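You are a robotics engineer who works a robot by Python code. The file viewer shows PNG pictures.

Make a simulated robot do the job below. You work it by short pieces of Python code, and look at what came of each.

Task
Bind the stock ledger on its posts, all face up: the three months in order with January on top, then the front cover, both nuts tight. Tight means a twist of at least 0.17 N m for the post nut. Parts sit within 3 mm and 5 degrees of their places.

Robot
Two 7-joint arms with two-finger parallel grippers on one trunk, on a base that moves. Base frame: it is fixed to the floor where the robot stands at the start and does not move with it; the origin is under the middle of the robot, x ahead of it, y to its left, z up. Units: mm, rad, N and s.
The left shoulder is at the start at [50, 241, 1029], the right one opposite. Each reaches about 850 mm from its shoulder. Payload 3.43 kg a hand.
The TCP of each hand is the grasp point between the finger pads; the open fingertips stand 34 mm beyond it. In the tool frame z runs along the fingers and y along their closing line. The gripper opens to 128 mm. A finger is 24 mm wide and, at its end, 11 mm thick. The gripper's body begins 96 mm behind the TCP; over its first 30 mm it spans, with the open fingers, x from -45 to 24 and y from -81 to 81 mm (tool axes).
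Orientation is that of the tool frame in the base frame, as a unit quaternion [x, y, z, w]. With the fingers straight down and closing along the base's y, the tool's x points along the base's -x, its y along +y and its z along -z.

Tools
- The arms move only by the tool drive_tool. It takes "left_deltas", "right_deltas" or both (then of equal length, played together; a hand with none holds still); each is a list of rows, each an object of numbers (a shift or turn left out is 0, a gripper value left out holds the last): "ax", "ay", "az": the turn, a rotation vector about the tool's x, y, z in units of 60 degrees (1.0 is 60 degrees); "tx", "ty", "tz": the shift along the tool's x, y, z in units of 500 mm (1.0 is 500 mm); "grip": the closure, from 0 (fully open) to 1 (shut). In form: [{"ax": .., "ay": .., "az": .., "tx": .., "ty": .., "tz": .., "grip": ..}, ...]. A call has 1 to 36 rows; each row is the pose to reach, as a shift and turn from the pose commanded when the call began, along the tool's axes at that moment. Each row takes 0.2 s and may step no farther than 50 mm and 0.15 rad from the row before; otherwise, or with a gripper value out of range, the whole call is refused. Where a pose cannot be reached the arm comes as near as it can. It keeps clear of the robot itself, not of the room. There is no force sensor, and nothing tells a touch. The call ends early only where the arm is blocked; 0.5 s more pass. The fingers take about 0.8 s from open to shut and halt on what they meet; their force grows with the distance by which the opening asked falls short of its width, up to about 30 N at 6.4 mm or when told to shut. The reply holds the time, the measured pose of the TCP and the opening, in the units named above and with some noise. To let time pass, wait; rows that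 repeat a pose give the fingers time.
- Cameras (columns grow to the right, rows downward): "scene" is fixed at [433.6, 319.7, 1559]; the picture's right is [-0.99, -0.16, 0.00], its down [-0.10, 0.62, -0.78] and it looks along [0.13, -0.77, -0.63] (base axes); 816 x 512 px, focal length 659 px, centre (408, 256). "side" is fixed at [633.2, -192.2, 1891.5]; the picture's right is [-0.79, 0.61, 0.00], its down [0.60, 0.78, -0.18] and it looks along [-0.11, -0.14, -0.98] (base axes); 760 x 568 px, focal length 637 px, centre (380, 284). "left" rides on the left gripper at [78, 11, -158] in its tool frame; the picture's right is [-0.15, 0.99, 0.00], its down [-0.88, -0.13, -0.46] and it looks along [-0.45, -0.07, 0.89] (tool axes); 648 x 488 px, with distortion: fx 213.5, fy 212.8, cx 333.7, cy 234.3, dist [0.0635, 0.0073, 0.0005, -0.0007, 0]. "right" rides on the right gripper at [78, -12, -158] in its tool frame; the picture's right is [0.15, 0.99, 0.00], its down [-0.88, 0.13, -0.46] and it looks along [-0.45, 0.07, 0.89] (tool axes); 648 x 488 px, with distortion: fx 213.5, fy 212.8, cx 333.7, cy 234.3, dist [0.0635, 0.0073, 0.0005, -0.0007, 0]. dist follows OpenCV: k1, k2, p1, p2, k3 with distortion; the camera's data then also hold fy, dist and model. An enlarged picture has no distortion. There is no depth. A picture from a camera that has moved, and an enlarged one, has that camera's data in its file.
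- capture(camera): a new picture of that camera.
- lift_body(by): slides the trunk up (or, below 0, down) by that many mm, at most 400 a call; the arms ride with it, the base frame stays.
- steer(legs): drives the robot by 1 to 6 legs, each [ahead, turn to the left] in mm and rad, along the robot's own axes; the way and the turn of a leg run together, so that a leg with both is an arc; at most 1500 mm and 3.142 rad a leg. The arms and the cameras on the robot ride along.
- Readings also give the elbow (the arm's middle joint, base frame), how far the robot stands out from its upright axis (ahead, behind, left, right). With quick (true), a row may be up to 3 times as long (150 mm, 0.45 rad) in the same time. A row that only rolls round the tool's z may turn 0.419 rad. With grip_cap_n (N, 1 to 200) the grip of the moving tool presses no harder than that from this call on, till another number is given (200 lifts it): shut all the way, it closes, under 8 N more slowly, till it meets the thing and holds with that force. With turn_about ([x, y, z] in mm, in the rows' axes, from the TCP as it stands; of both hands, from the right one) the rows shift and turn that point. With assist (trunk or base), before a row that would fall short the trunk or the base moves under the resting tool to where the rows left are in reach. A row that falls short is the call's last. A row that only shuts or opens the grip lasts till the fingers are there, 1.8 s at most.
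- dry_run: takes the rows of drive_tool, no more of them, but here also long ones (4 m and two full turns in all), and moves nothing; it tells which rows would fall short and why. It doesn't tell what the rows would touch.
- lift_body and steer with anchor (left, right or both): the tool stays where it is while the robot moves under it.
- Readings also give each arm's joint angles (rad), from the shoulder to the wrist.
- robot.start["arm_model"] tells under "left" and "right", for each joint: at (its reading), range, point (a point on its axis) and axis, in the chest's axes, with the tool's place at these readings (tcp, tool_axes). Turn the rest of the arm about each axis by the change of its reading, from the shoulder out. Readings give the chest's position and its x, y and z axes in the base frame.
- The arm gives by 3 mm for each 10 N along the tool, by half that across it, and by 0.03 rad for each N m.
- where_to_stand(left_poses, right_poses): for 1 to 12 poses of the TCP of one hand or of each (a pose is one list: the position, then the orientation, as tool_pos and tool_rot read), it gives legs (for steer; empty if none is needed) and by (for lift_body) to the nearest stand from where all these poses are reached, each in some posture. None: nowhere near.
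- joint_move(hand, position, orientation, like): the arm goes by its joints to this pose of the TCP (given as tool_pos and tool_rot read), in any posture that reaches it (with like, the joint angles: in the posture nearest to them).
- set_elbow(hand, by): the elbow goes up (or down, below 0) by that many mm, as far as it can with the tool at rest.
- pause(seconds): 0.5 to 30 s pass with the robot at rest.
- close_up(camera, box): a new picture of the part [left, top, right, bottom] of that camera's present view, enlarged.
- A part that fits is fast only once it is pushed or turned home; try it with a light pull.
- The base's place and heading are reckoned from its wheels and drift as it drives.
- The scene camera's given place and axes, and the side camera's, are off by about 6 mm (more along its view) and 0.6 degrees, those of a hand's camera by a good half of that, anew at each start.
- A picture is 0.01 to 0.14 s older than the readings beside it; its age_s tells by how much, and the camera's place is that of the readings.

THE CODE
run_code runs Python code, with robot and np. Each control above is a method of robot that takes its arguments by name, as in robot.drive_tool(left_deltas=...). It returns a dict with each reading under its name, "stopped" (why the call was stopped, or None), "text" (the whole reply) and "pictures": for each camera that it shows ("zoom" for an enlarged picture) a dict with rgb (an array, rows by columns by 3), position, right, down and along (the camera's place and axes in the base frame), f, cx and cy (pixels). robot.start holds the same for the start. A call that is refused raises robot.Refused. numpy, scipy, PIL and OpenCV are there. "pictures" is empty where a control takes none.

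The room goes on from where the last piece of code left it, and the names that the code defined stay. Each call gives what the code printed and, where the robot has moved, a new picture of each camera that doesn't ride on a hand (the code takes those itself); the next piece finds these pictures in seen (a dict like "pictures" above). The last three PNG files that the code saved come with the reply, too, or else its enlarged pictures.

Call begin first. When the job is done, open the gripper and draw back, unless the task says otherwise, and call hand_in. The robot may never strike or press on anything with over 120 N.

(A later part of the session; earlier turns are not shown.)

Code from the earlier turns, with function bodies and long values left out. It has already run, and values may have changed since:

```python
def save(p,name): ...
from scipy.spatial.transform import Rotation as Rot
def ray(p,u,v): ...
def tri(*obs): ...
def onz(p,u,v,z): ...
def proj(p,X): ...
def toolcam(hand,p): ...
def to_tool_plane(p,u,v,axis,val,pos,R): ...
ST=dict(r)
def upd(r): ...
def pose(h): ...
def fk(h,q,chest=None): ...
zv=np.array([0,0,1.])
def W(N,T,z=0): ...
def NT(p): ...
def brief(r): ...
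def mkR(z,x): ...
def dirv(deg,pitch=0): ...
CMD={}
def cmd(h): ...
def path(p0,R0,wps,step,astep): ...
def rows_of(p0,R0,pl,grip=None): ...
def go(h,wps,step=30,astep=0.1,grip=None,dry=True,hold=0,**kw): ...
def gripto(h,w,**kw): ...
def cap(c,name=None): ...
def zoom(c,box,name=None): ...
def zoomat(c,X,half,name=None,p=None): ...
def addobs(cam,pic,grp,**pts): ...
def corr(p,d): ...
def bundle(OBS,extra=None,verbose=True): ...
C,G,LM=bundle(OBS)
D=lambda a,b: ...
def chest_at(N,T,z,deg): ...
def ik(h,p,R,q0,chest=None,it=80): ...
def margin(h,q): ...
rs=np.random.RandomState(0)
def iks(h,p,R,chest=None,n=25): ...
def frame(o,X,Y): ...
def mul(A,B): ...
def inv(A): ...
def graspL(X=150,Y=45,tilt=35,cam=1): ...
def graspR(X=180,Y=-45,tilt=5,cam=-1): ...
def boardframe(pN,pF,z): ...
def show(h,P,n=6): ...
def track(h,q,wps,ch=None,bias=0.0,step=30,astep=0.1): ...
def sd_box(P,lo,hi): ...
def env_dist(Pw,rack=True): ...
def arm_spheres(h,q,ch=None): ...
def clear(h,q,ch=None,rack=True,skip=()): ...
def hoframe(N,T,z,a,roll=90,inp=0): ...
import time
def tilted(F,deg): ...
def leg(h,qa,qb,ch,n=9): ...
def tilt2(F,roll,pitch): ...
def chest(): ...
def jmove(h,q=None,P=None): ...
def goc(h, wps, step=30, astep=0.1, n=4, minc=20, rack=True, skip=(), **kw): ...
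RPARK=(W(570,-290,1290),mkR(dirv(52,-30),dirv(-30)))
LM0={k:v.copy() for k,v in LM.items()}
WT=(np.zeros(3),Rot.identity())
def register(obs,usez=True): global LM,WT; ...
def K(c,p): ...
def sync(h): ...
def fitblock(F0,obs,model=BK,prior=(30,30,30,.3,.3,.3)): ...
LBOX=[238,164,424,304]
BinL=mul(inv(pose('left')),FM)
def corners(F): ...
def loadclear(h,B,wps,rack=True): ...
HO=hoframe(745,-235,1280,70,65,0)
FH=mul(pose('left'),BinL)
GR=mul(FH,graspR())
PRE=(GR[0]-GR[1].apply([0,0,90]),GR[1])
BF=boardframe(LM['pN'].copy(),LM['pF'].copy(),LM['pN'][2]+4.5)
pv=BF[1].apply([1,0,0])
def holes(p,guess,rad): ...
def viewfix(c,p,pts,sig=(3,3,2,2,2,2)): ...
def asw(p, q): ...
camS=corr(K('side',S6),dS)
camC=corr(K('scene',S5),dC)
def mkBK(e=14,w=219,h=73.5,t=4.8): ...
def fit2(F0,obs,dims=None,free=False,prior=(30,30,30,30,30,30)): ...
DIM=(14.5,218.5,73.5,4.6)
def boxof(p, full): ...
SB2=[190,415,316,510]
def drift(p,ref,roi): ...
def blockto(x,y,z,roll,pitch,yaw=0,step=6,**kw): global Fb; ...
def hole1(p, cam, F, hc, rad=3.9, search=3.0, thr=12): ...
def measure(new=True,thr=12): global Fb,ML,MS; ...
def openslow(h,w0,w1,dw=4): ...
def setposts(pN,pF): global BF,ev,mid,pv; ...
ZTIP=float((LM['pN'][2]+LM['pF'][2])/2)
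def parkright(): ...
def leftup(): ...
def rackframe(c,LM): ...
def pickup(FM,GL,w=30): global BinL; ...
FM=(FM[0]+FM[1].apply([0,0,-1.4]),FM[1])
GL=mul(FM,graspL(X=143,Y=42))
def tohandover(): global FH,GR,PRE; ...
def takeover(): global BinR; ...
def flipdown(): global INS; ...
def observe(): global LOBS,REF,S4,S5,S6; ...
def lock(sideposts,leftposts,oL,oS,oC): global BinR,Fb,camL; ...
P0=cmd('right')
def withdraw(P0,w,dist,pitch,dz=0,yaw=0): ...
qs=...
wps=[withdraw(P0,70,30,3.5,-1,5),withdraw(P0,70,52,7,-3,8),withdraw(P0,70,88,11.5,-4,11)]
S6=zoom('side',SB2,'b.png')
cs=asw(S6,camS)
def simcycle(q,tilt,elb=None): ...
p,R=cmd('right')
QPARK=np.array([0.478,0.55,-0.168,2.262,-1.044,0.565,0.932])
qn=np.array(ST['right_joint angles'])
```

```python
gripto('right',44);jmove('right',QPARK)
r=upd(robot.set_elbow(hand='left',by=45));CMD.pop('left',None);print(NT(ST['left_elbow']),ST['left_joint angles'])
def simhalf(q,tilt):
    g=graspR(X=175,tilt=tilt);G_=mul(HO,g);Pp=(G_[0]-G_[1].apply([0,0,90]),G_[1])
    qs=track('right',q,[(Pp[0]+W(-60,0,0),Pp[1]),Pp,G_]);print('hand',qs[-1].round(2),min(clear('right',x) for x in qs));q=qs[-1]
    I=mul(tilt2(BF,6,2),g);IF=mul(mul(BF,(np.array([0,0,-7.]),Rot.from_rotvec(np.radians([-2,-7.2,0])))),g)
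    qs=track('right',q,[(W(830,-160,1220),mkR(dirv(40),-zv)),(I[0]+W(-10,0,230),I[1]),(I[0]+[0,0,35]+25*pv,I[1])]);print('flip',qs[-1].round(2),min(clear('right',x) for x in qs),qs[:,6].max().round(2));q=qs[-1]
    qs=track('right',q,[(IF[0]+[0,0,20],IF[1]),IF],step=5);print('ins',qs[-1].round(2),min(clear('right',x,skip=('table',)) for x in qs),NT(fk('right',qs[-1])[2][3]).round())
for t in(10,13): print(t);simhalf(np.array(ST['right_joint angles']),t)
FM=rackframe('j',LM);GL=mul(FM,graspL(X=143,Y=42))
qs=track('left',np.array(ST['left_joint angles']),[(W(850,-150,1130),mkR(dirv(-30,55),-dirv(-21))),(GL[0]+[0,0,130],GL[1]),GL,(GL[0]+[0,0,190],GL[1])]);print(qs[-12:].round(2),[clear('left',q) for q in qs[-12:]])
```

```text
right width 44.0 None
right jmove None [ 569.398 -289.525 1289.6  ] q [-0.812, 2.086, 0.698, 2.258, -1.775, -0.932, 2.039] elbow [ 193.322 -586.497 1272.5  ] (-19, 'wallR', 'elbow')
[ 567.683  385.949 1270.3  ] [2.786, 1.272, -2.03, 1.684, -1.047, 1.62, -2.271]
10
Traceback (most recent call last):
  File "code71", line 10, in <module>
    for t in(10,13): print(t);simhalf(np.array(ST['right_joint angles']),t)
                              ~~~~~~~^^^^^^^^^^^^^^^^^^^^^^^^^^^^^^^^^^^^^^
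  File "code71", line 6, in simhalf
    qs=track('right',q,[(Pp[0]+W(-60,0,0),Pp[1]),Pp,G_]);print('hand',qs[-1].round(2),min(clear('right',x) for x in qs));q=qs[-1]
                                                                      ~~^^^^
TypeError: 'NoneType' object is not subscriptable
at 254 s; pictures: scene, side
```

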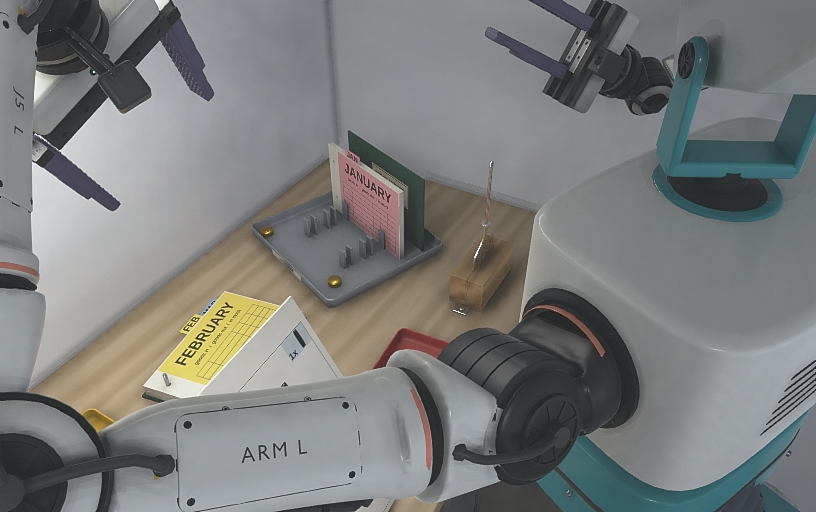

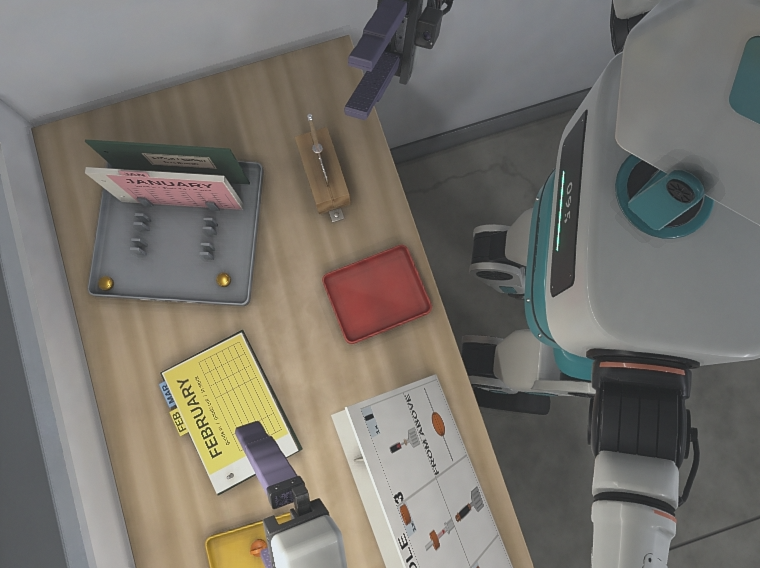

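```python
qw=np.array(ST['right_joint angles'])
for s in np.linspace(0,1,11):
    q=qn+(qw-qn)*s;f=fk('right',q);print(clear('right',q),NT(f[0]).round(),NT(f[2][3]).round())
print(ST['stands out'])
pl=cap('left','a.png');print(proj(pl,np.array(ST['right_elbow'])))
sz=zoom('side',[560,0,760,150],'b.png')
```

```text
(98, 'spat', 'fore') [ 801. -134. 1089.] [ 394. -319.  938.]
(6, 'spat', 'wrist') [ 798. -320.  993.] [ 335. -370.  907.]
(1, 'spat', 'cam') [ 733. -496.  934.] [ 266. -416.  896.]
(39, 'wallR', 'body') [ 635. -640.  932.] [ 195. -457.  908.]
(-37, 'wallR', 'body') [ 541. -736.  990.] [ 133. -493.  942.]
(-76, 'wallR', 'body') [ 481. -776. 1088.] [  86. -524.  993.]
(-76, 'wallR', 'body') [ 469. -757. 1197.] [  61. -550. 1057.]
(-54, 'wallR', 'cam') [ 497. -684. 1284.] [  60. -571. 1124.]
(-17, 'wallR', 'elbow') [ 542. -569. 1329.] [  85. -585. 1187.]
(-23, 'wallR', 'elbow') [ 574. -431. 1326.] [ 132. -591. 1239.]
(-19, 'wallR', 'elbow') [ 569. -290. 1289.] [ 195. -587. 1274.]
[464.0, 280.0, 595.0, 576.0]
[[-39305.139 -24845.63 ]]
at 254 s; pictures: a.png, b.png
```

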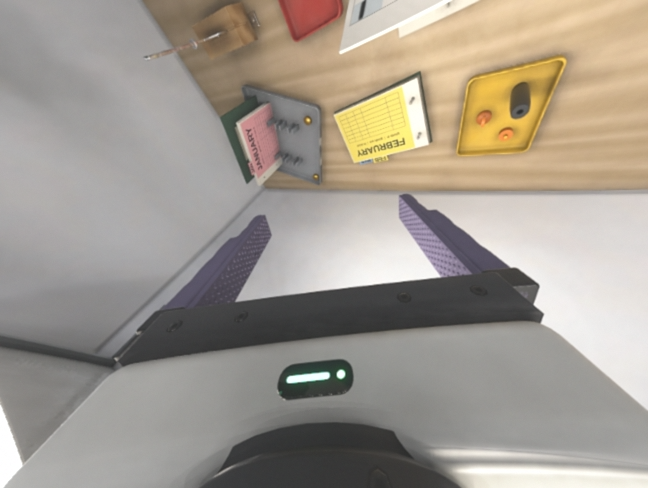

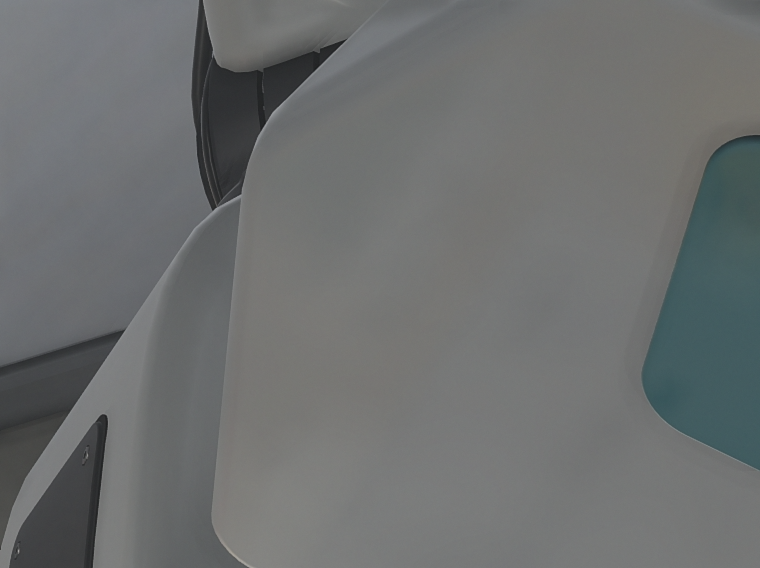

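```python
base0=list(ST['robot x, y, heading'])
r=upd(robot.steer(legs=[[-450,0]]));CMD.clear();brief(r)
qw=np.array(ST['right_joint angles'])
# look for a short chain of postures
t0=time.time();out=[]
while time.time()-t0<25:
    qm=(qw+QPARK)/2+rs.uniform(-1,1,7)*[.6,.3,.8,.2,.6,.5,.4]
    if margin('right',qm)<0.15: continue
    a=leg('right',qw,qm,chest(),5);b=leg('right',qm,QPARK,chest(),5)
    out.append((max(a[1],b[1])+3*max(a[2],b[2]),qm,a,b))
out.sort(key=lambda o:o[0]);print(len(out),np.round(leg('right',qw,QPARK,chest())))
for o in out[:4]: print(o[1].round(2),np.round(o[2]),np.round(o[3]),NT(fk('right',o[1])[0]).round())
```

```text
stopped: None | clock 256.9 | base [-97.6, 182.9, -0.78] chest [-99.7, 184.1, 1171.6]
left NT [ 379.805  288.213 1269.3  ] grip 127.9 elbow [ 160.5    580.998 1272.7  ] q [2.784, 1.274, -2.026, 1.686, -1.049, 1.62, -2.269]
right NT [ 163.941  -93.656 1289.5  ] grip 44.0 elbow [-209.839 -393.528 1276.8  ] q [-0.813, 2.084, 0.698, 2.26, -1.775, -0.934, 2.037]
1653 [172. 217.  50. 389.]
[-0.33  1.61  0.29  2.27 -1.77 -0.15  1.31] [173.  16.   0. 389.] [179.  17.   0. 389.] [ 195. -259. 1188.]
[ 0.06  1.47  0.    2.29 -1.95  0.17  1.56] [175.  22.   0. 389.] [181.  22.   0. 389.] [ 197. -271. 1162.]
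[ 0.22  1.13  0.09  2.2  -0.86 -0.12  1.55] [174.  22.   0. 389.] [194.  22.   0. 389.] [ 171. -339. 1321.]
[ 0.38  1.5  -0.29  2.36 -0.9  -0.57  1.23] [175.  20.   0. 389.] [178.  26.   0. 389.] [ 166. -304. 1311.]
at 257 s; pictures: scene, side
```

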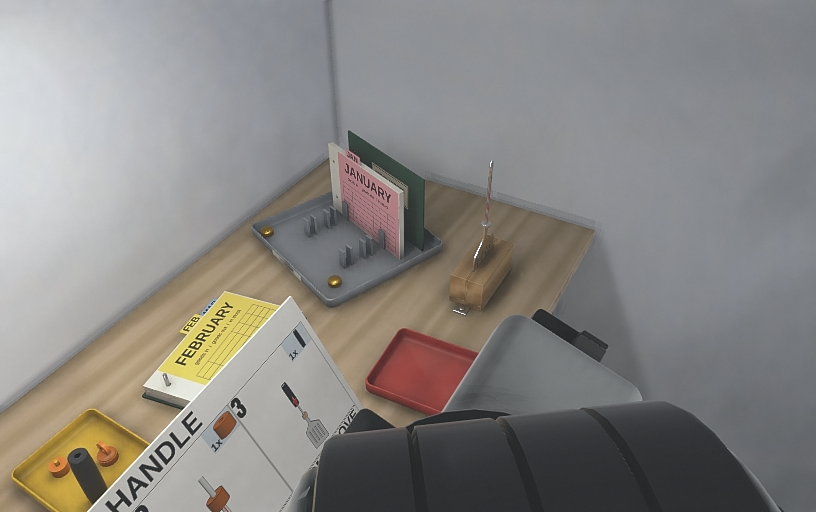

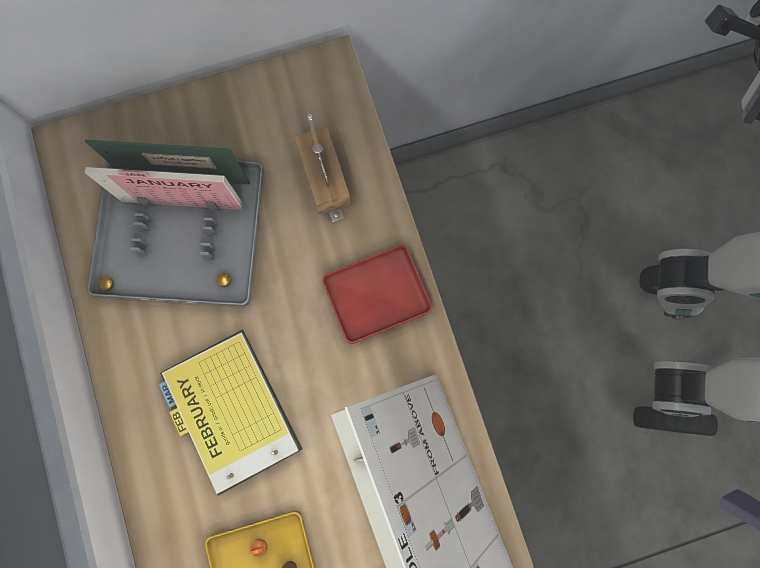

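```python
qm=out[0][1]
jmove('right',qm);print(np.abs(np.array(ST['right_joint angles'])-qm).max())
if np.abs(np.array(ST['right_joint angles'])-qm).max()<0.5:
    jmove('right',QPARK);print(np.abs(np.array(ST['right_joint angles'])-QPARK).max())
```

```text
right jmove None [ 194.771 -259.345 1187.8  ] q [-0.354, 1.616, 0.309, 2.269, -1.742, -0.155, 1.278] elbow [-324.545 -392.144 1181.2  ] (178, 'wallR', 'elbow')
0.03232597032568796
right jmove None [ 164.068  -91.914 1288.4  ] q [-0.777, 2.135, 0.628, 2.26, -1.738, -0.993, 2.005] elbow [-201.048 -388.091 1289.1  ] (180, 'wallR', 'elbow')
1.5849999999999997
at 260 s; pictures: scene, side
```

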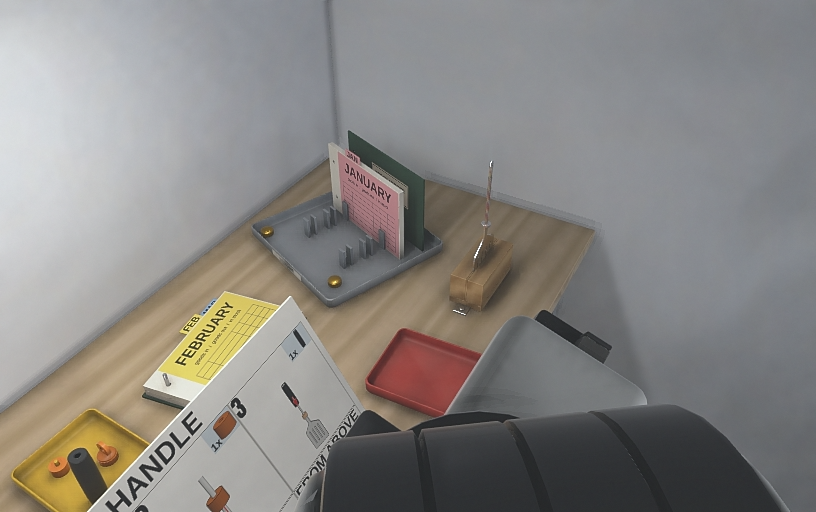

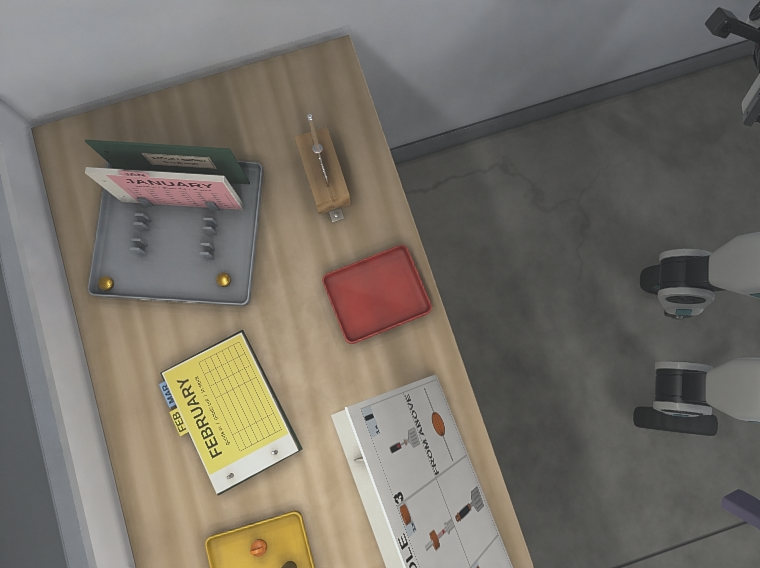

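```python
Q1=np.array([0.904,0.328,-0.623,1.689,-0.723,0.733,0.504])
jmove('right',qm);jmove('right',Q1);print(np.abs(np.array(ST['right_joint angles'])-Q1).max())
```

```text
right jmove None [ 194.987 -259.057 1191.   ] q [-0.374, 1.611, 0.333, 2.272, -1.721, -0.152, 1.258] elbow [-323.453 -389.531 1186.5  ] (179, 'wallR', 'elbow')
right jmove None [ 286.104   -7.141 1271.   ] q [-1.18, 2.58, 1.073, 1.696, -1.977, -0.96, 2.368] elbow [ -45.644 -346.152 1255.9  ] (224, 'wallR', 'elbow')
2.2520000000000002
at 267 s; pictures: scene, side
```

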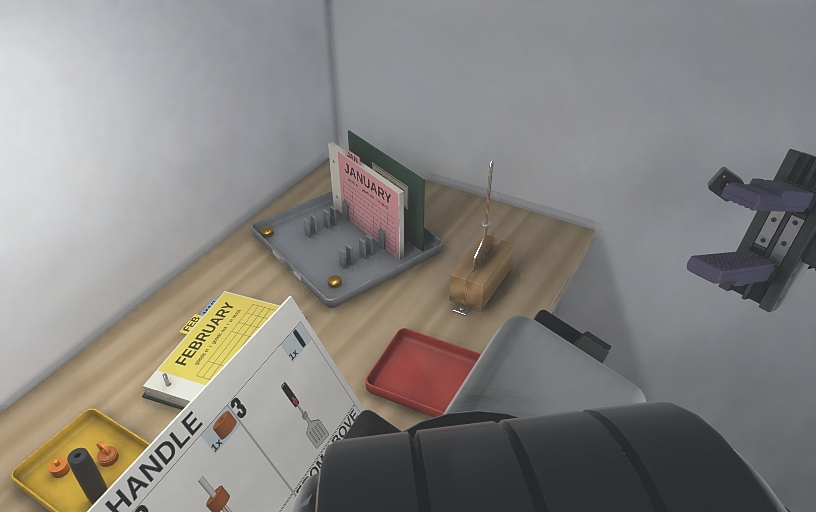

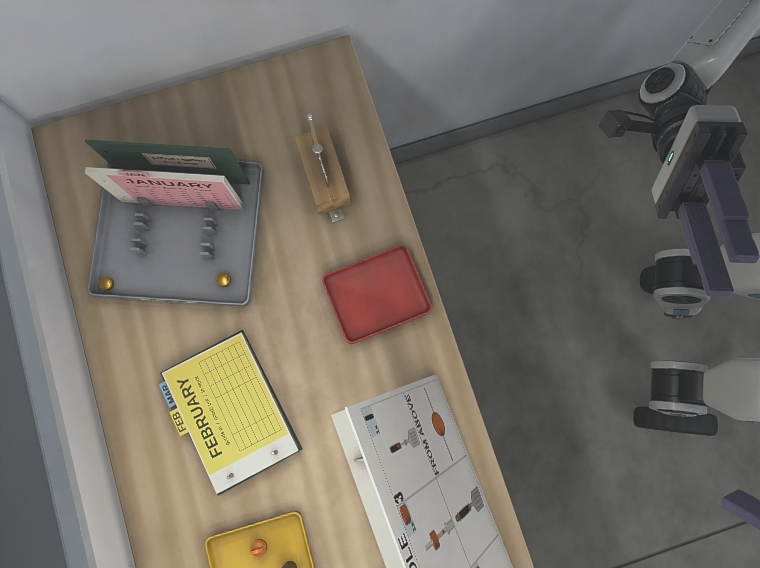

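```python
r=jmove('right',qm);print(r['text'][-400:])
q2_=qm+(QPARK-qm)*0.35
r=jmove('right',q2_);print(q2_,r['text'][-300:])
```

```text
right jmove None [ 195.231 -260.349 1177.9  ] q [-0.588, 1.604, 0.501, 2.265, -1.752, -0.182, 1.248] elbow [-325.461 -390.452 1181.7  ] (178, 'wallR', 'elbow')
0.374]
right_grip_width: 44.0
right_joint angles: [-0.588, 1.604, 0.501, 2.265, -1.752, -0.182, 1.248]
right_elbow: [-436.9, -259.8, 1181.7]
trunk travel left (down, up): [-344.0, 57.0]
robot x, y, heading: [-98.0, 183.3, -0.78]
stands out: [532.0, 280.0, 596.0, 614.0]
chest position: [-101.7, 185.1, 1175.2]
chest axes: [[0.7107, -0.7035, 0.0003], [0.7035, 0.7107, -0.0002], [-0.0001, 0.0003, 1.0]]
right jmove None [ 187.98 -283.06 1193.1 ] q [0.033, 1.733, -0.182, 2.274, -1.497, -0.387, 1.391] elbow [-327.814 -384.39  1221.7  ] (182, 'wallR', 'elbow')
[-0.049  1.238  0.133  2.267 -1.517  0.101  1.178] 7, 1.391]
right_elbow: [-437.1, -253.3, 1221.7]
trunk travel left (down, up): [-344.0, 57.0]
robot x, y, heading: [-98.0, 183.3, -0.78]
stands out: [531.0, 280.0, 594.0, 616.0]
chest position: [-101.1, 182.9, 1171.4]
chest axes: [[0.7107, -0.7035, 0.0], [0.7035, 0.7107, 0.0001], [0.0, -0.0001, 1.0]]
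at 274 s; pictures: scene, side
```

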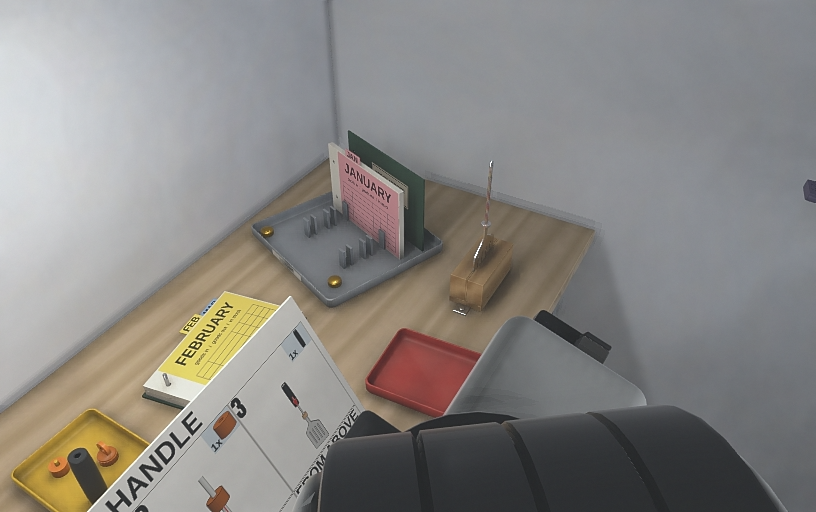

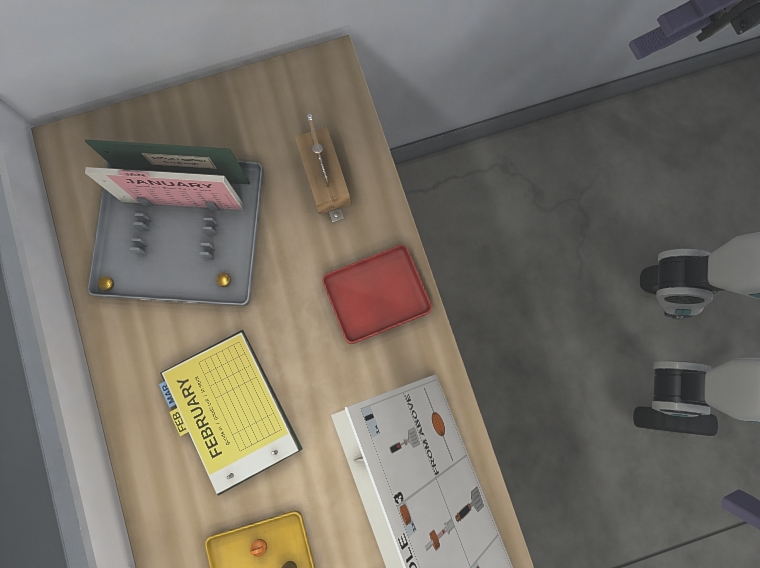

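```python
r=upd(robot.set_elbow(hand='right',by=-230));CMD.pop('right',None);print(r['stopped'],NT(ST['right_elbow']),ST['right_joint angles'],NT(ST['right_tool_pos']))
```

```text
None [-333.943 -384.751 1169.   ] [0.49, 1.614, -0.546, 2.276, -1.499, -0.243, 1.36] [ 186.925 -280.675 1190.2  ]
at 277 s; pictures: scene, side
```

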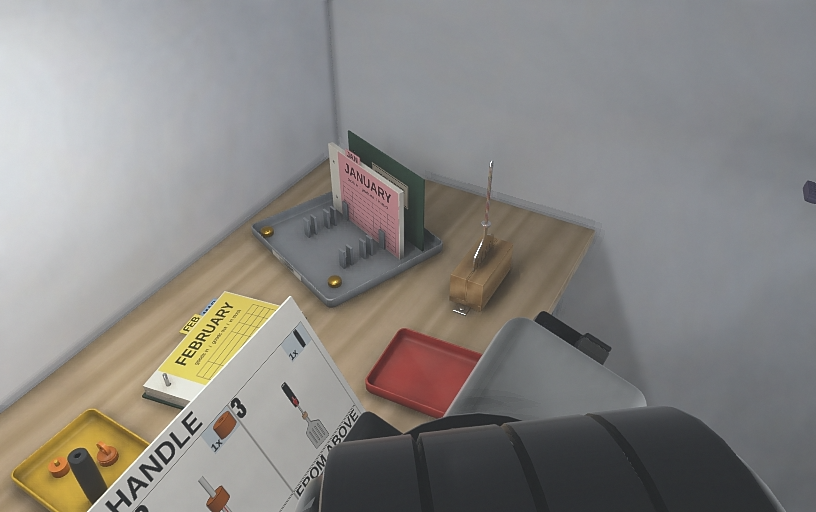

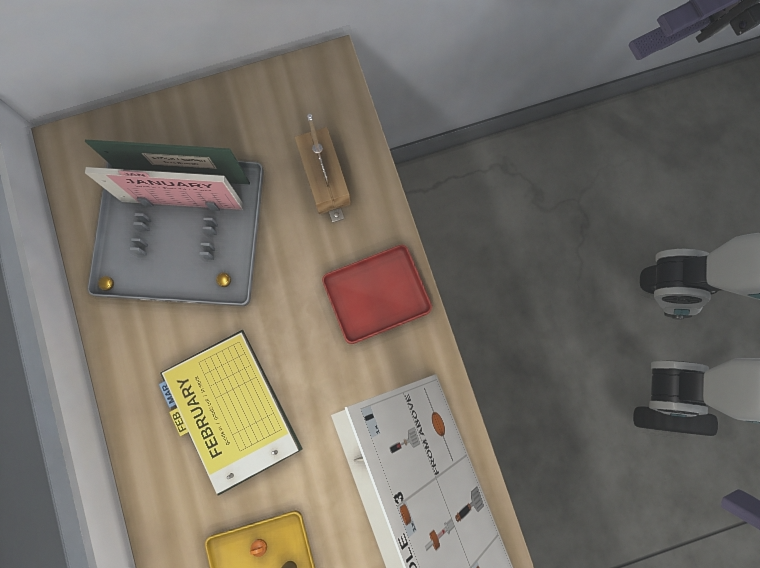

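```python
qc=np.array(ST['right_joint angles'])
qlow=np.array([-0.05,1.15,-0.24,2.2,-0.8,0.0,0.9]);f=fk('right',qlow);print(NT(f[0]),NT(f[2][[3,5]]),np.round(leg('right',qc,qlow,chest())),np.round(leg('right',qlow,Q1,chest())),NT(fk('right',Q1)[2][3]))
jmove('right',qlow)
if np.abs(np.array(ST['right_joint angles'])-qlow)[:4].max()<0.4: jmove('right',Q1)
```

```text
[ 204.535 -257.9   1031.018] [[-322.153 -359.123 1027.001]
 [ -25.574 -309.955 1024.979]] [178.  13.   0. 491.] [209.  47.   0. 462.] [ -31.358 -283.73   987.744]
right jmove None [ 204.844 -256.637 1031.   ] q [-0.058, 1.138, -0.234, 2.197, -1.063, 0.005, 1.15] elbow [-324.097 -354.973 1025.5  ] (210, 'wallR', 'elbow')
right jmove None [ 284.895   -8.523 1255.4  ] q [0.902, 0.323, -0.616, 1.684, -0.726, 0.74, 0.506] elbow [ -30.589 -285.476  986.7  ] (285, 'wallR', 'elbow')
at 281 s; pictures: scene, side
```

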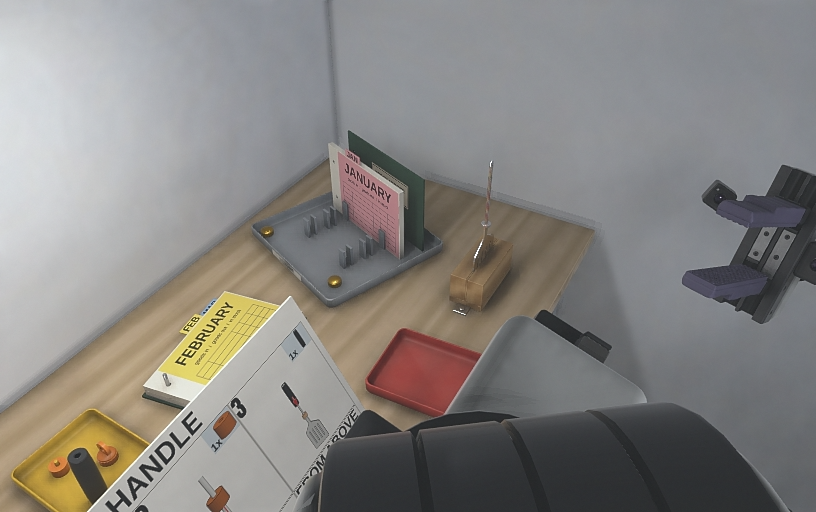

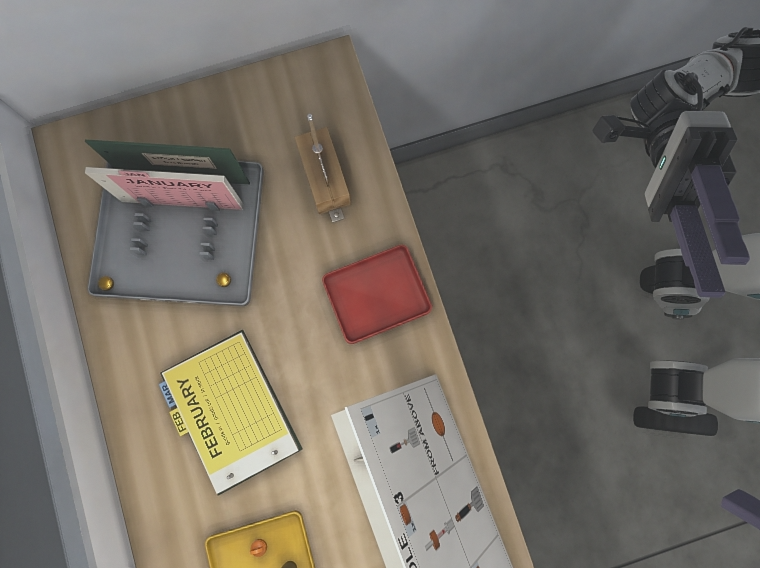

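```python
off=np.array([ST['robot x, y, heading'][0]-base0[0],ST['robot x, y, heading'][1]-base0[1],0])
goc('right',(RPARK[0]+off,RPARK[1]))
r=upd(robot.set_elbow(hand='right',by=float(955-ST['right_elbow'][2])));print(NT(np.array(ST['right_elbow'])-off),ST['right_joint angles'])
r=upd(robot.steer(legs=[[450,0]]));CMD.clear();brief(r);print(NT(np.array(ST['chest position'])),np.degrees(ST['robot x, y, heading'][2])+19.45)
for t in(10,13): print(t);simhalf(np.array(ST['right_joint angles']),t)
FM=rackframe('j',LM);GL=mul(FM,graspL(X=143,Y=42))
qs=track('left',np.array(ST['left_joint angles']),[(W(850,-150,1130),mkR(dirv(-30,55),-dirv(-21))),(GL[0]+[0,0,130],GL[1]),GL,(GL[0]+[0,0,190],GL[1])]);print(qs[-12::2].round(2),[clear('left',q) for q in qs[-12::2]])
```

```text
right at [ 166.658  -91.742 1288.7  ] err [ 1.567  1.241 -1.3  ] grip 44.0 elbow [-171.899 -351.709  981.9  ] q [0.609, 0.77, -0.344, 2.257, -0.691, 0.365, 0.668] worst (215, 'wallR', 'elbow')
[ 240.163 -531.141  964.2  ] [0.565, 0.677, -0.265, 2.257, -0.897, 0.438, 0.845]
stopped: None | clock 287.4 | base [218.6, -139.4, -0.79] chest [220.5, -137.4, 1161.7]
left NT [ 791.155   84.668 1269.4  ] grip 127.9 elbow [ 571.134  376.775 1269.6  ] q [2.806, 1.243, -2.042, 1.648, -1.028, 1.63, -2.278]
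right NT [ 574.246 -291.843 1290.   ] grip 44.0 elbow [ 240.584 -529.932  967.3  ] q [0.565, 0.679, -0.267, 2.258, -0.895, 0.436, 0.843]
[ 253.668  -56.138 1161.7  ] -25.81366581533504
10
hand [ 0.97  0.23 -0.54  1.55 -0.94  0.71  0.64] (48, 'wallR', 'elbow')
flip [ 0.68 -0.04 -1.07  1.13 -0.89 -0.14  2.93] (21, 'blk', 'fore') 2.93
ins [ 0.47 -0.25 -0.72  0.99 -1.2   0.07  2.79] (13, 'red', 'cam') [ 364. -280.  903.]
13
hand [ 0.97  0.26 -0.57  1.61 -0.98  0.62  0.7 ] (45, 'wallR', 'elbow')
flip [ 0.69 -0.03 -1.05  1.11 -0.7  -0.06  2.75] (18, 'blk', 'fore') 2.78
ins [ 0.54 -0.18 -0.84  0.98 -0.87  0.07  2.6 ] (14, 'red', 'cam') [ 374. -305.  909.]
[[ 1.89 -0.23 -2.15  0.79 -1.44  1.04 -2.01]
 [ 1.81 -0.24 -2.21  0.8  -1.49  0.97 -1.95]
 [ 1.71 -0.27 -2.26  0.76 -1.53  0.9  -1.9 ]
 [ 1.81 -0.24 -2.21  0.8  -1.48  0.97 -1.95]
 [ 1.89 -0.23 -2.15  0.78 -1.43  1.05 -2.02]
 [ 1.96 -0.24 -2.09  0.72 -1.38  1.14 -2.11]] [(68, 'spat', 'cam'), (46, 'spat', 'cam'), (28, 'rack', 'body'), (47, 'spat', 'cam'), (71, 'spat', 'cam'), (113, 'spat', 'cam')]
at 287 s; pictures: scene, side
```

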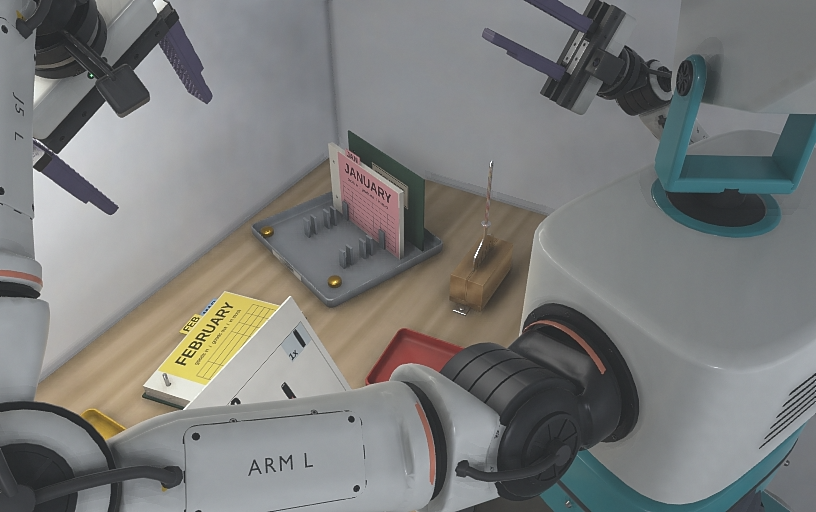

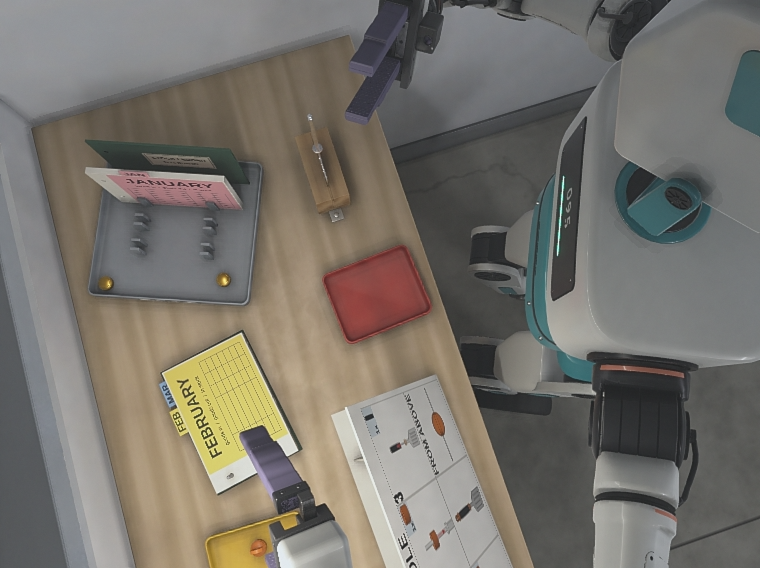

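```python
r=upd(robot.lift_body(by=12));CMD.clear()
LM0['pN']=WT[1].inv().apply(LM['pN']-WT[0]);LM0['pF']=WT[1].inv().apply(LM['pF']-WT[0])
camS0=(WT[1].inv().apply(camS['position']-WT[0]),[WT[1].inv().apply(camS[k]) for k in('right','down','along')])
camC0=(WT[1].inv().apply(camC['position']-WT[0]),[WT[1].inv().apply(camC[k]) for k in('right','down','along')])
gripto('left',128)
goc('left',[(W(860,20,1100),mkR(dirv(-10,70),-dirv(5))),(W(880,-10,1000),mkR(dirv(0,78),-dirv(10)))],step=30)
D1=zoomat('left',W(900,20,810),75,'a.png')
goc('left',[(W(850,-120,1070),mkR(dirv(-10,70),-dirv(-10))),(W(815,-345,1030),mkR(dirv(-21.4,55),-dirv(-21.4)))],step=30)
D2=zoomat('left',W(880,-370,880),100,'b.png')
for p,ks in((D1,('pN','pF')),(D2,('jTLb','jTLf','jTRb','jTRf','cTRb','cTLb','nutR','nutL'))): print({k:proj(K('left',p),LM[k])[0].round(1).tolist() for k in ks})
```

```text
left width 127.9 None
left at [880.245 -11.452 998.9  ] err [ 0.245 -1.452 -1.1  ] grip 127.9 elbow [ 676.766  243.121 1279.8  ] q [2.112, 0.808, -2.176, 1.59, -1.396, 1.288, -1.834] worst (97, 'sign', 'cam')
left at [ 814.79  -346.253 1029.8  ] err [-0.21  -1.253 -0.2  ] grip 127.9 elbow [ 654.791   -5.482 1290.9  ] q [1.99, -0.012, -2.046, 1.225, -1.618, 1.108, -1.773] worst (104, 'spat', 'cam')
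{'pN': [408.7, 135.1], 'pF': [412.2, 309.3]}
{'jTLb': [287.8, 425.0], 'jTLf': [299.4, 423.8], 'jTRb': [191.4, 189.3], 'jTRf': [213.6, 185.6], 'cTRb': [76.7, 211.1], 'cTLb': [235.4, 446.2], 'nutR': [460.9, -2.0], 'nutL': [459.3, 260.6]}
at 297 s; pictures: scene, side, a.png, b.png
```

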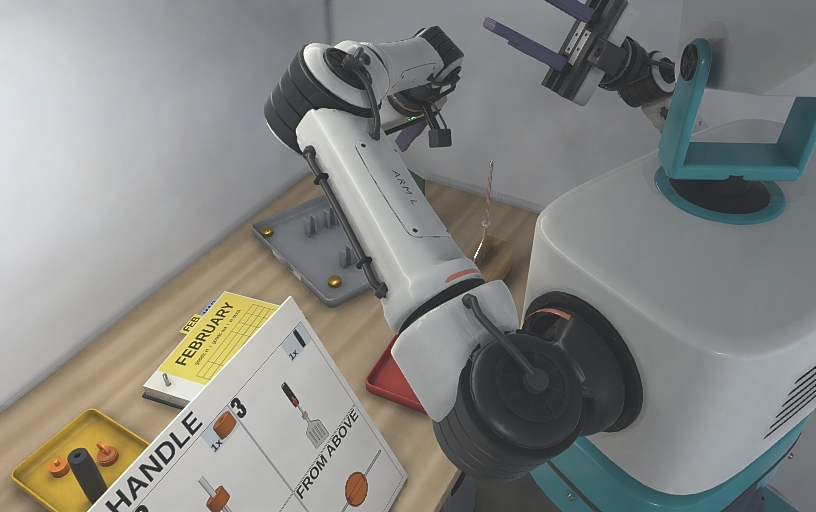

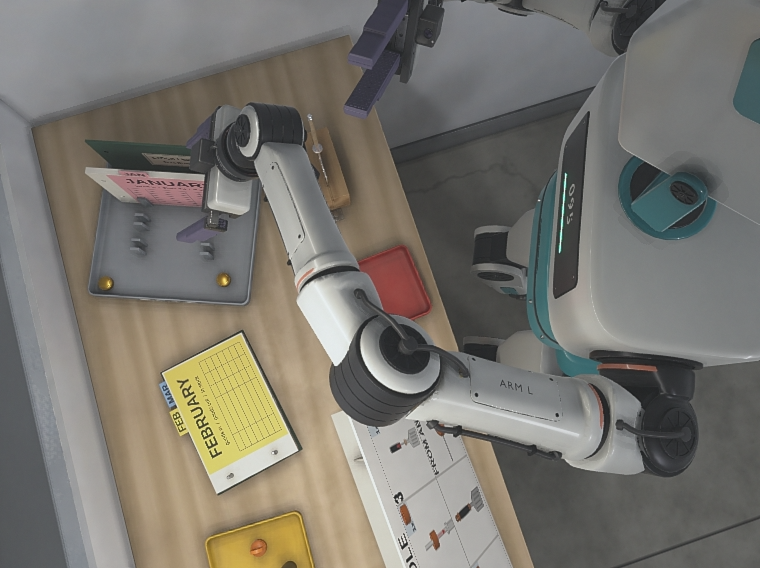

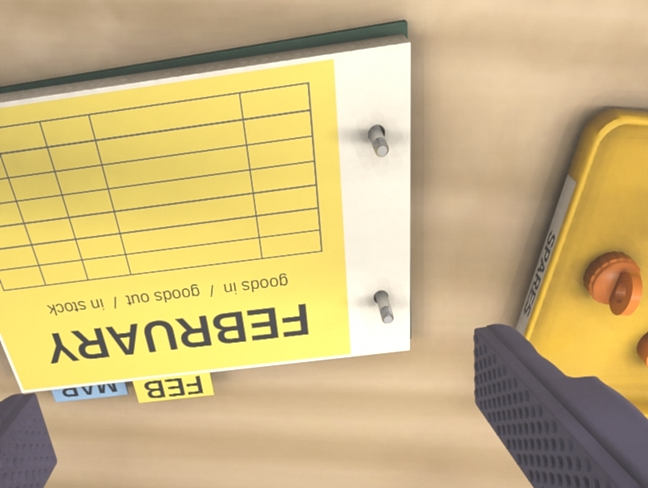

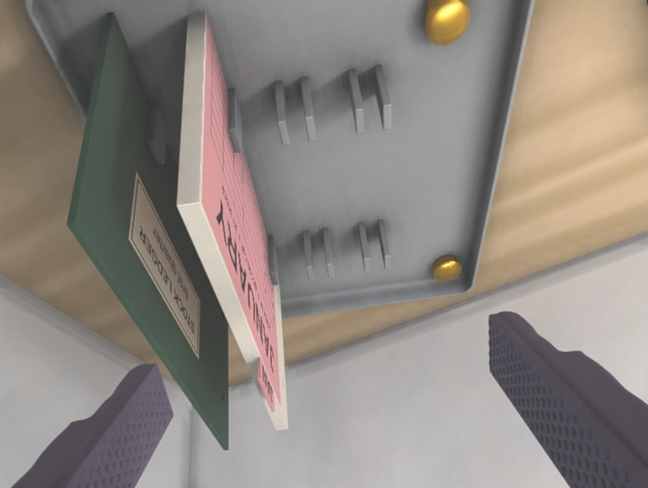

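```python
def rereg(obs):
    global camS,camC,ZTIP
    register(obs)
    for cam,c0 in((camS,camS0),(camC,camC0)):
        cam['position']=WT[1].apply(c0[0])+WT[0]
        for k,v in zip(('right','down','along'),c0[1]): cam[k]=WT[1].apply(v)
    ZTIP=float((LM['pN'][2]+LM['pF'][2])/2);setposts(LM['pN'],LM['pF'])
rereg([('left',D1,dict(pN=(381,151),pF=(388,318))),('left',D2,dict(jTLb=(276,430),jTLf=(288,428),jTRb=(177,206),jTRf=(200,203),cTRb=(67,223),nutL=(448,267),nutR=(447,18)))])
def env_shift():
    global ENVOFF
    c=W(750,-250,800);ENVOFF=WT[1].apply(c)+WT[0]-c;print('env offset',NT(ENVOFF))
_env=env_dist if '_env' not in globals() else _env
def env_dist(Pw,rack=True): return _env(WT[1].inv().apply(Pw-WT[0]),rack)
env_shift()
FM=rackframe('j',LM);GL=mul(FM,graspL(X=143,Y=42));print(NT(GL[0]))
gripto('left',34)
goc('left',[(GL[0]+[0,0,90],GL[1])],step=20)
sync('left');go('left',(GL[0]+[0,0,85],GL[1]),step=20)
E1=zoom('left',[238,120,424,260],'a.png')
kk=K('left',E1);print({k:proj(kk,LM[k])[0].round(1).tolist() for k in('jTRb','jTRf','jTLb','jTLf')})
```

```text
shift [  3.535 -17.96    1.665] rot mrad -14.83735173331616 res [-0.2 -0.6 -0.8  2.2  1.5 -0.5  0.8  0.5  1.4 -0.8 -0.1 -1.2 -0.2  3.6 -0.4  0.9 -2.6 -1.8  1.7]
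posts [853.475  40.1   826.041] [932.084  53.695 826.041] span 79.78 angle 9.81
env offset [  2.068 -15.724   1.665]
[ 845.167 -408.607  898.142]
left width 33.7 None
left at [ 845.431 -410.199  987.8  ] err [ 0.265 -1.592 -0.342] grip 33.7 elbow [ 628.527  -76.161 1218.6  ] q [1.758, -0.265, -2.035, 0.663, -1.587, 1.075, -2.054] worst (62, 'spat', 'cam')
left at [ 845.42  -407.764  982.8  ] err [ 0.253  0.843 -0.342] [ 0.     0.002 -0.   ] grip 33.7 elbow [ 626.164  -74.875 1218.9  ] q [1.756, -0.257, -2.042, 0.684, -1.595, 1.066, -2.039]
{'jTRb': [248.7, 26.2], 'jTRf': [293.4, 18.3], 'jTLb': [353.7, 450.5], 'jTLf': [373.5, 448.7]}
at 301 s; pictures: scene, side, a.png
```

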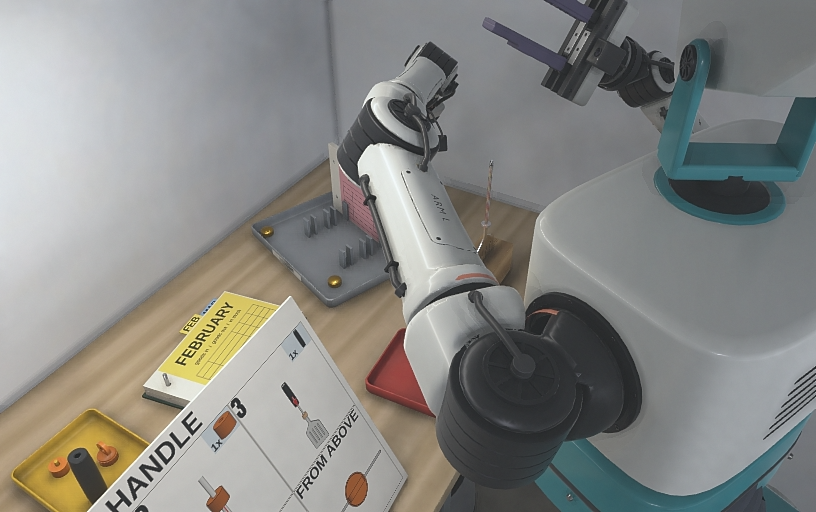

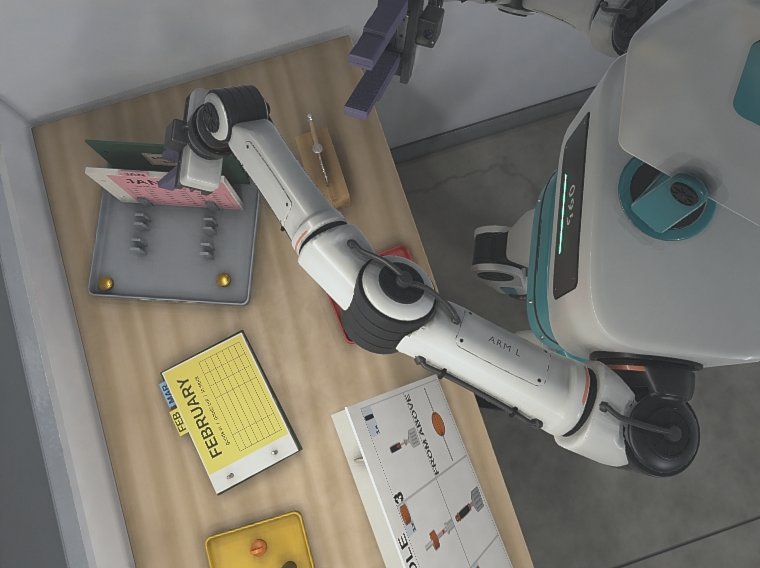

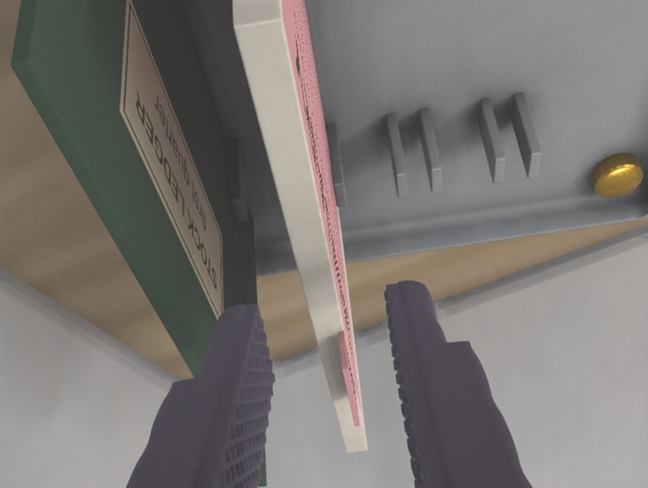

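```python
FM=(FM[0]+FM[1].apply([0,0,-2.7]),FM[1]);GL=mul(FM,graspL(X=145,Y=42))
qs=track('left',np.array(ST['left_joint angles']),[GL]);print(qs[-1],clear('left',qs[-1],rack=False))
pickup(FM,GL)
```

```text
[ 1.593 -0.298 -2.124  0.616 -1.669  0.953 -1.977] (48, 'spat', 'cam')
left width 29.6 None
left at [ 841.759 -408.208  899.1  ] err [-0.532  2.137  0.958] [ 0.002 -0.006 -0.005] grip 29.6 elbow [ 623.841  -83.012 1172.9  ] q [1.604, -0.278, -2.122, 0.661, -1.691, 0.949, -1.943]
left at [ 842.197 -409.75   897.8  ] err [ 0.58   2.236 -0.342] [ 0.006 -0.003 -0.004] grip 29.6 elbow [ 624.24   -82.341 1166.9  ] q [1.599, -0.288, -2.119, 0.644, -1.688, 0.951, -1.951]
left width 10.2 None
width 10.2
left at [ 841.366 -410.998  912.9  ] err [-0.252  0.988 -0.242] [ 0.001  0.001 -0.003] grip 10.2 elbow [ 621.711  -82.386 1176.6  ] q [1.625, -0.286, -2.1, 0.646, -1.67, 0.976, -1.972]
left at [ 842.958 -411.603  953.   ] err [ 1.341  0.384 -0.142] [-0.001 -0.002  0.002] grip 10.2 elbow [ 624.201  -80.128 1202.4  ] q [1.703, -0.265, -2.063, 0.691, -1.642, 1.03, -1.991]
at 309 s; pictures: scene, side, a.png, b.png
```

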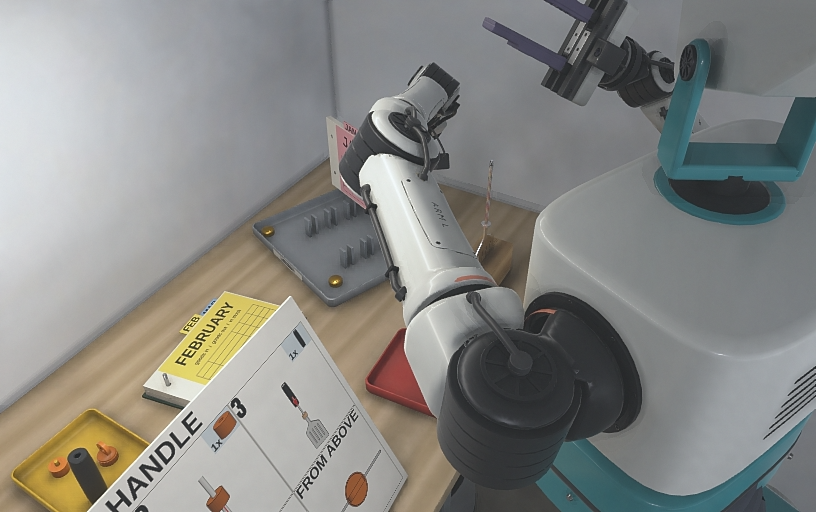

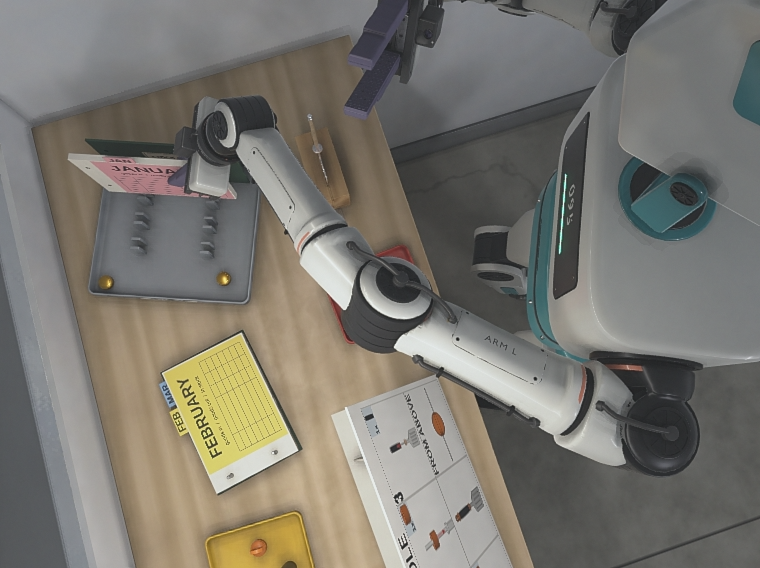

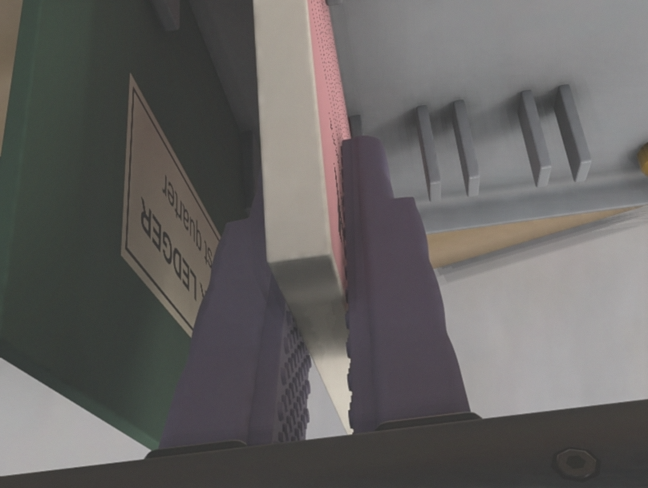

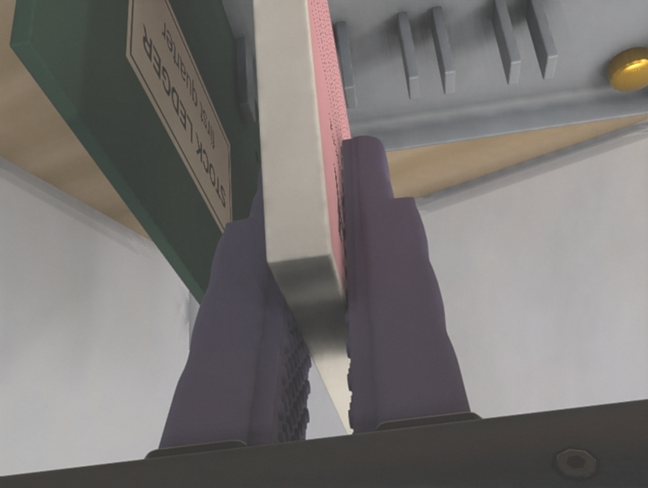

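```python
RT=13
def tohandover(X=175):
    global GR,PRE,FH
    p,R=cmd('left');goc('left',[(p+W(0,15,45),R),(np.array([*(p+W(15,80))[:2],GL[0][2]+190]),R)],step=22)
    HL=mul(HO,inv(BinL));wp=[(W(850,-265,1190),R*Rot.from_rotvec((R.inv()*HL[1]).as_rotvec()*0.3)),HL]
    c=loadclear('left',BinL,wp);print(c);assert c[0]>25
    goc('left',wp,step=22,astep=0.08,n=5)
    E=zoom('left',LBOX,'a.png')
    sync('right');FH=mul(pose('left'),BinL);GR=mul(FH,graspR(X=X,tilt=RT))
    PRE=(GR[0]-GR[1].apply([0,0,90]),GR[1])
    goc('right',[(PRE[0]+W(-50,0,0),PRE[1]),PRE],step=22,astep=0.08)
    F2=zoom('right',[200,100,460,296],'b.png');m=mkBK(*DIM)
    print({k:proj(K('right',F2),FH[1].apply(m[k])+FH[0])[0].round().tolist() for k in('BRf','BRb')})
tohandover()
```

```text
left at [ 855.486 -331.457 1087.7  ] err [-1.131  0.529 -0.442] grip 10.2 elbow [ 661.278   13.989 1295.   ] q [2.0, 0.061, -1.929, 1.107, -1.593, 1.194, -2.004] worst (89, 'spat', 'cam')
(43, 'rack')
left at [ 802.574 -169.006 1314.5  ] err [-1.534  3.878 -2.257] grip 10.2 elbow [ 651.55   302.514 1264.2  ] q [2.108, 1.025, -1.518, 1.808, -1.25, 0.768, -1.738] worst (154, 'sign', 'elbow')
right at [ 701.756 -298.251 1238.   ] err [ 0.204  2.126 -2.851] grip 44.0 elbow [ 332.58  -490.128  975.8  ] q [0.747, 0.41, -0.417, 1.719, -0.859, 0.77, 0.588] worst (69, 'wallR', 'elbow')
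{'BRf': [329.0, 310.0], 'BRb': [309.0, 307.0]}
at 320 s; pictures: scene, side, a.png, b.png
```

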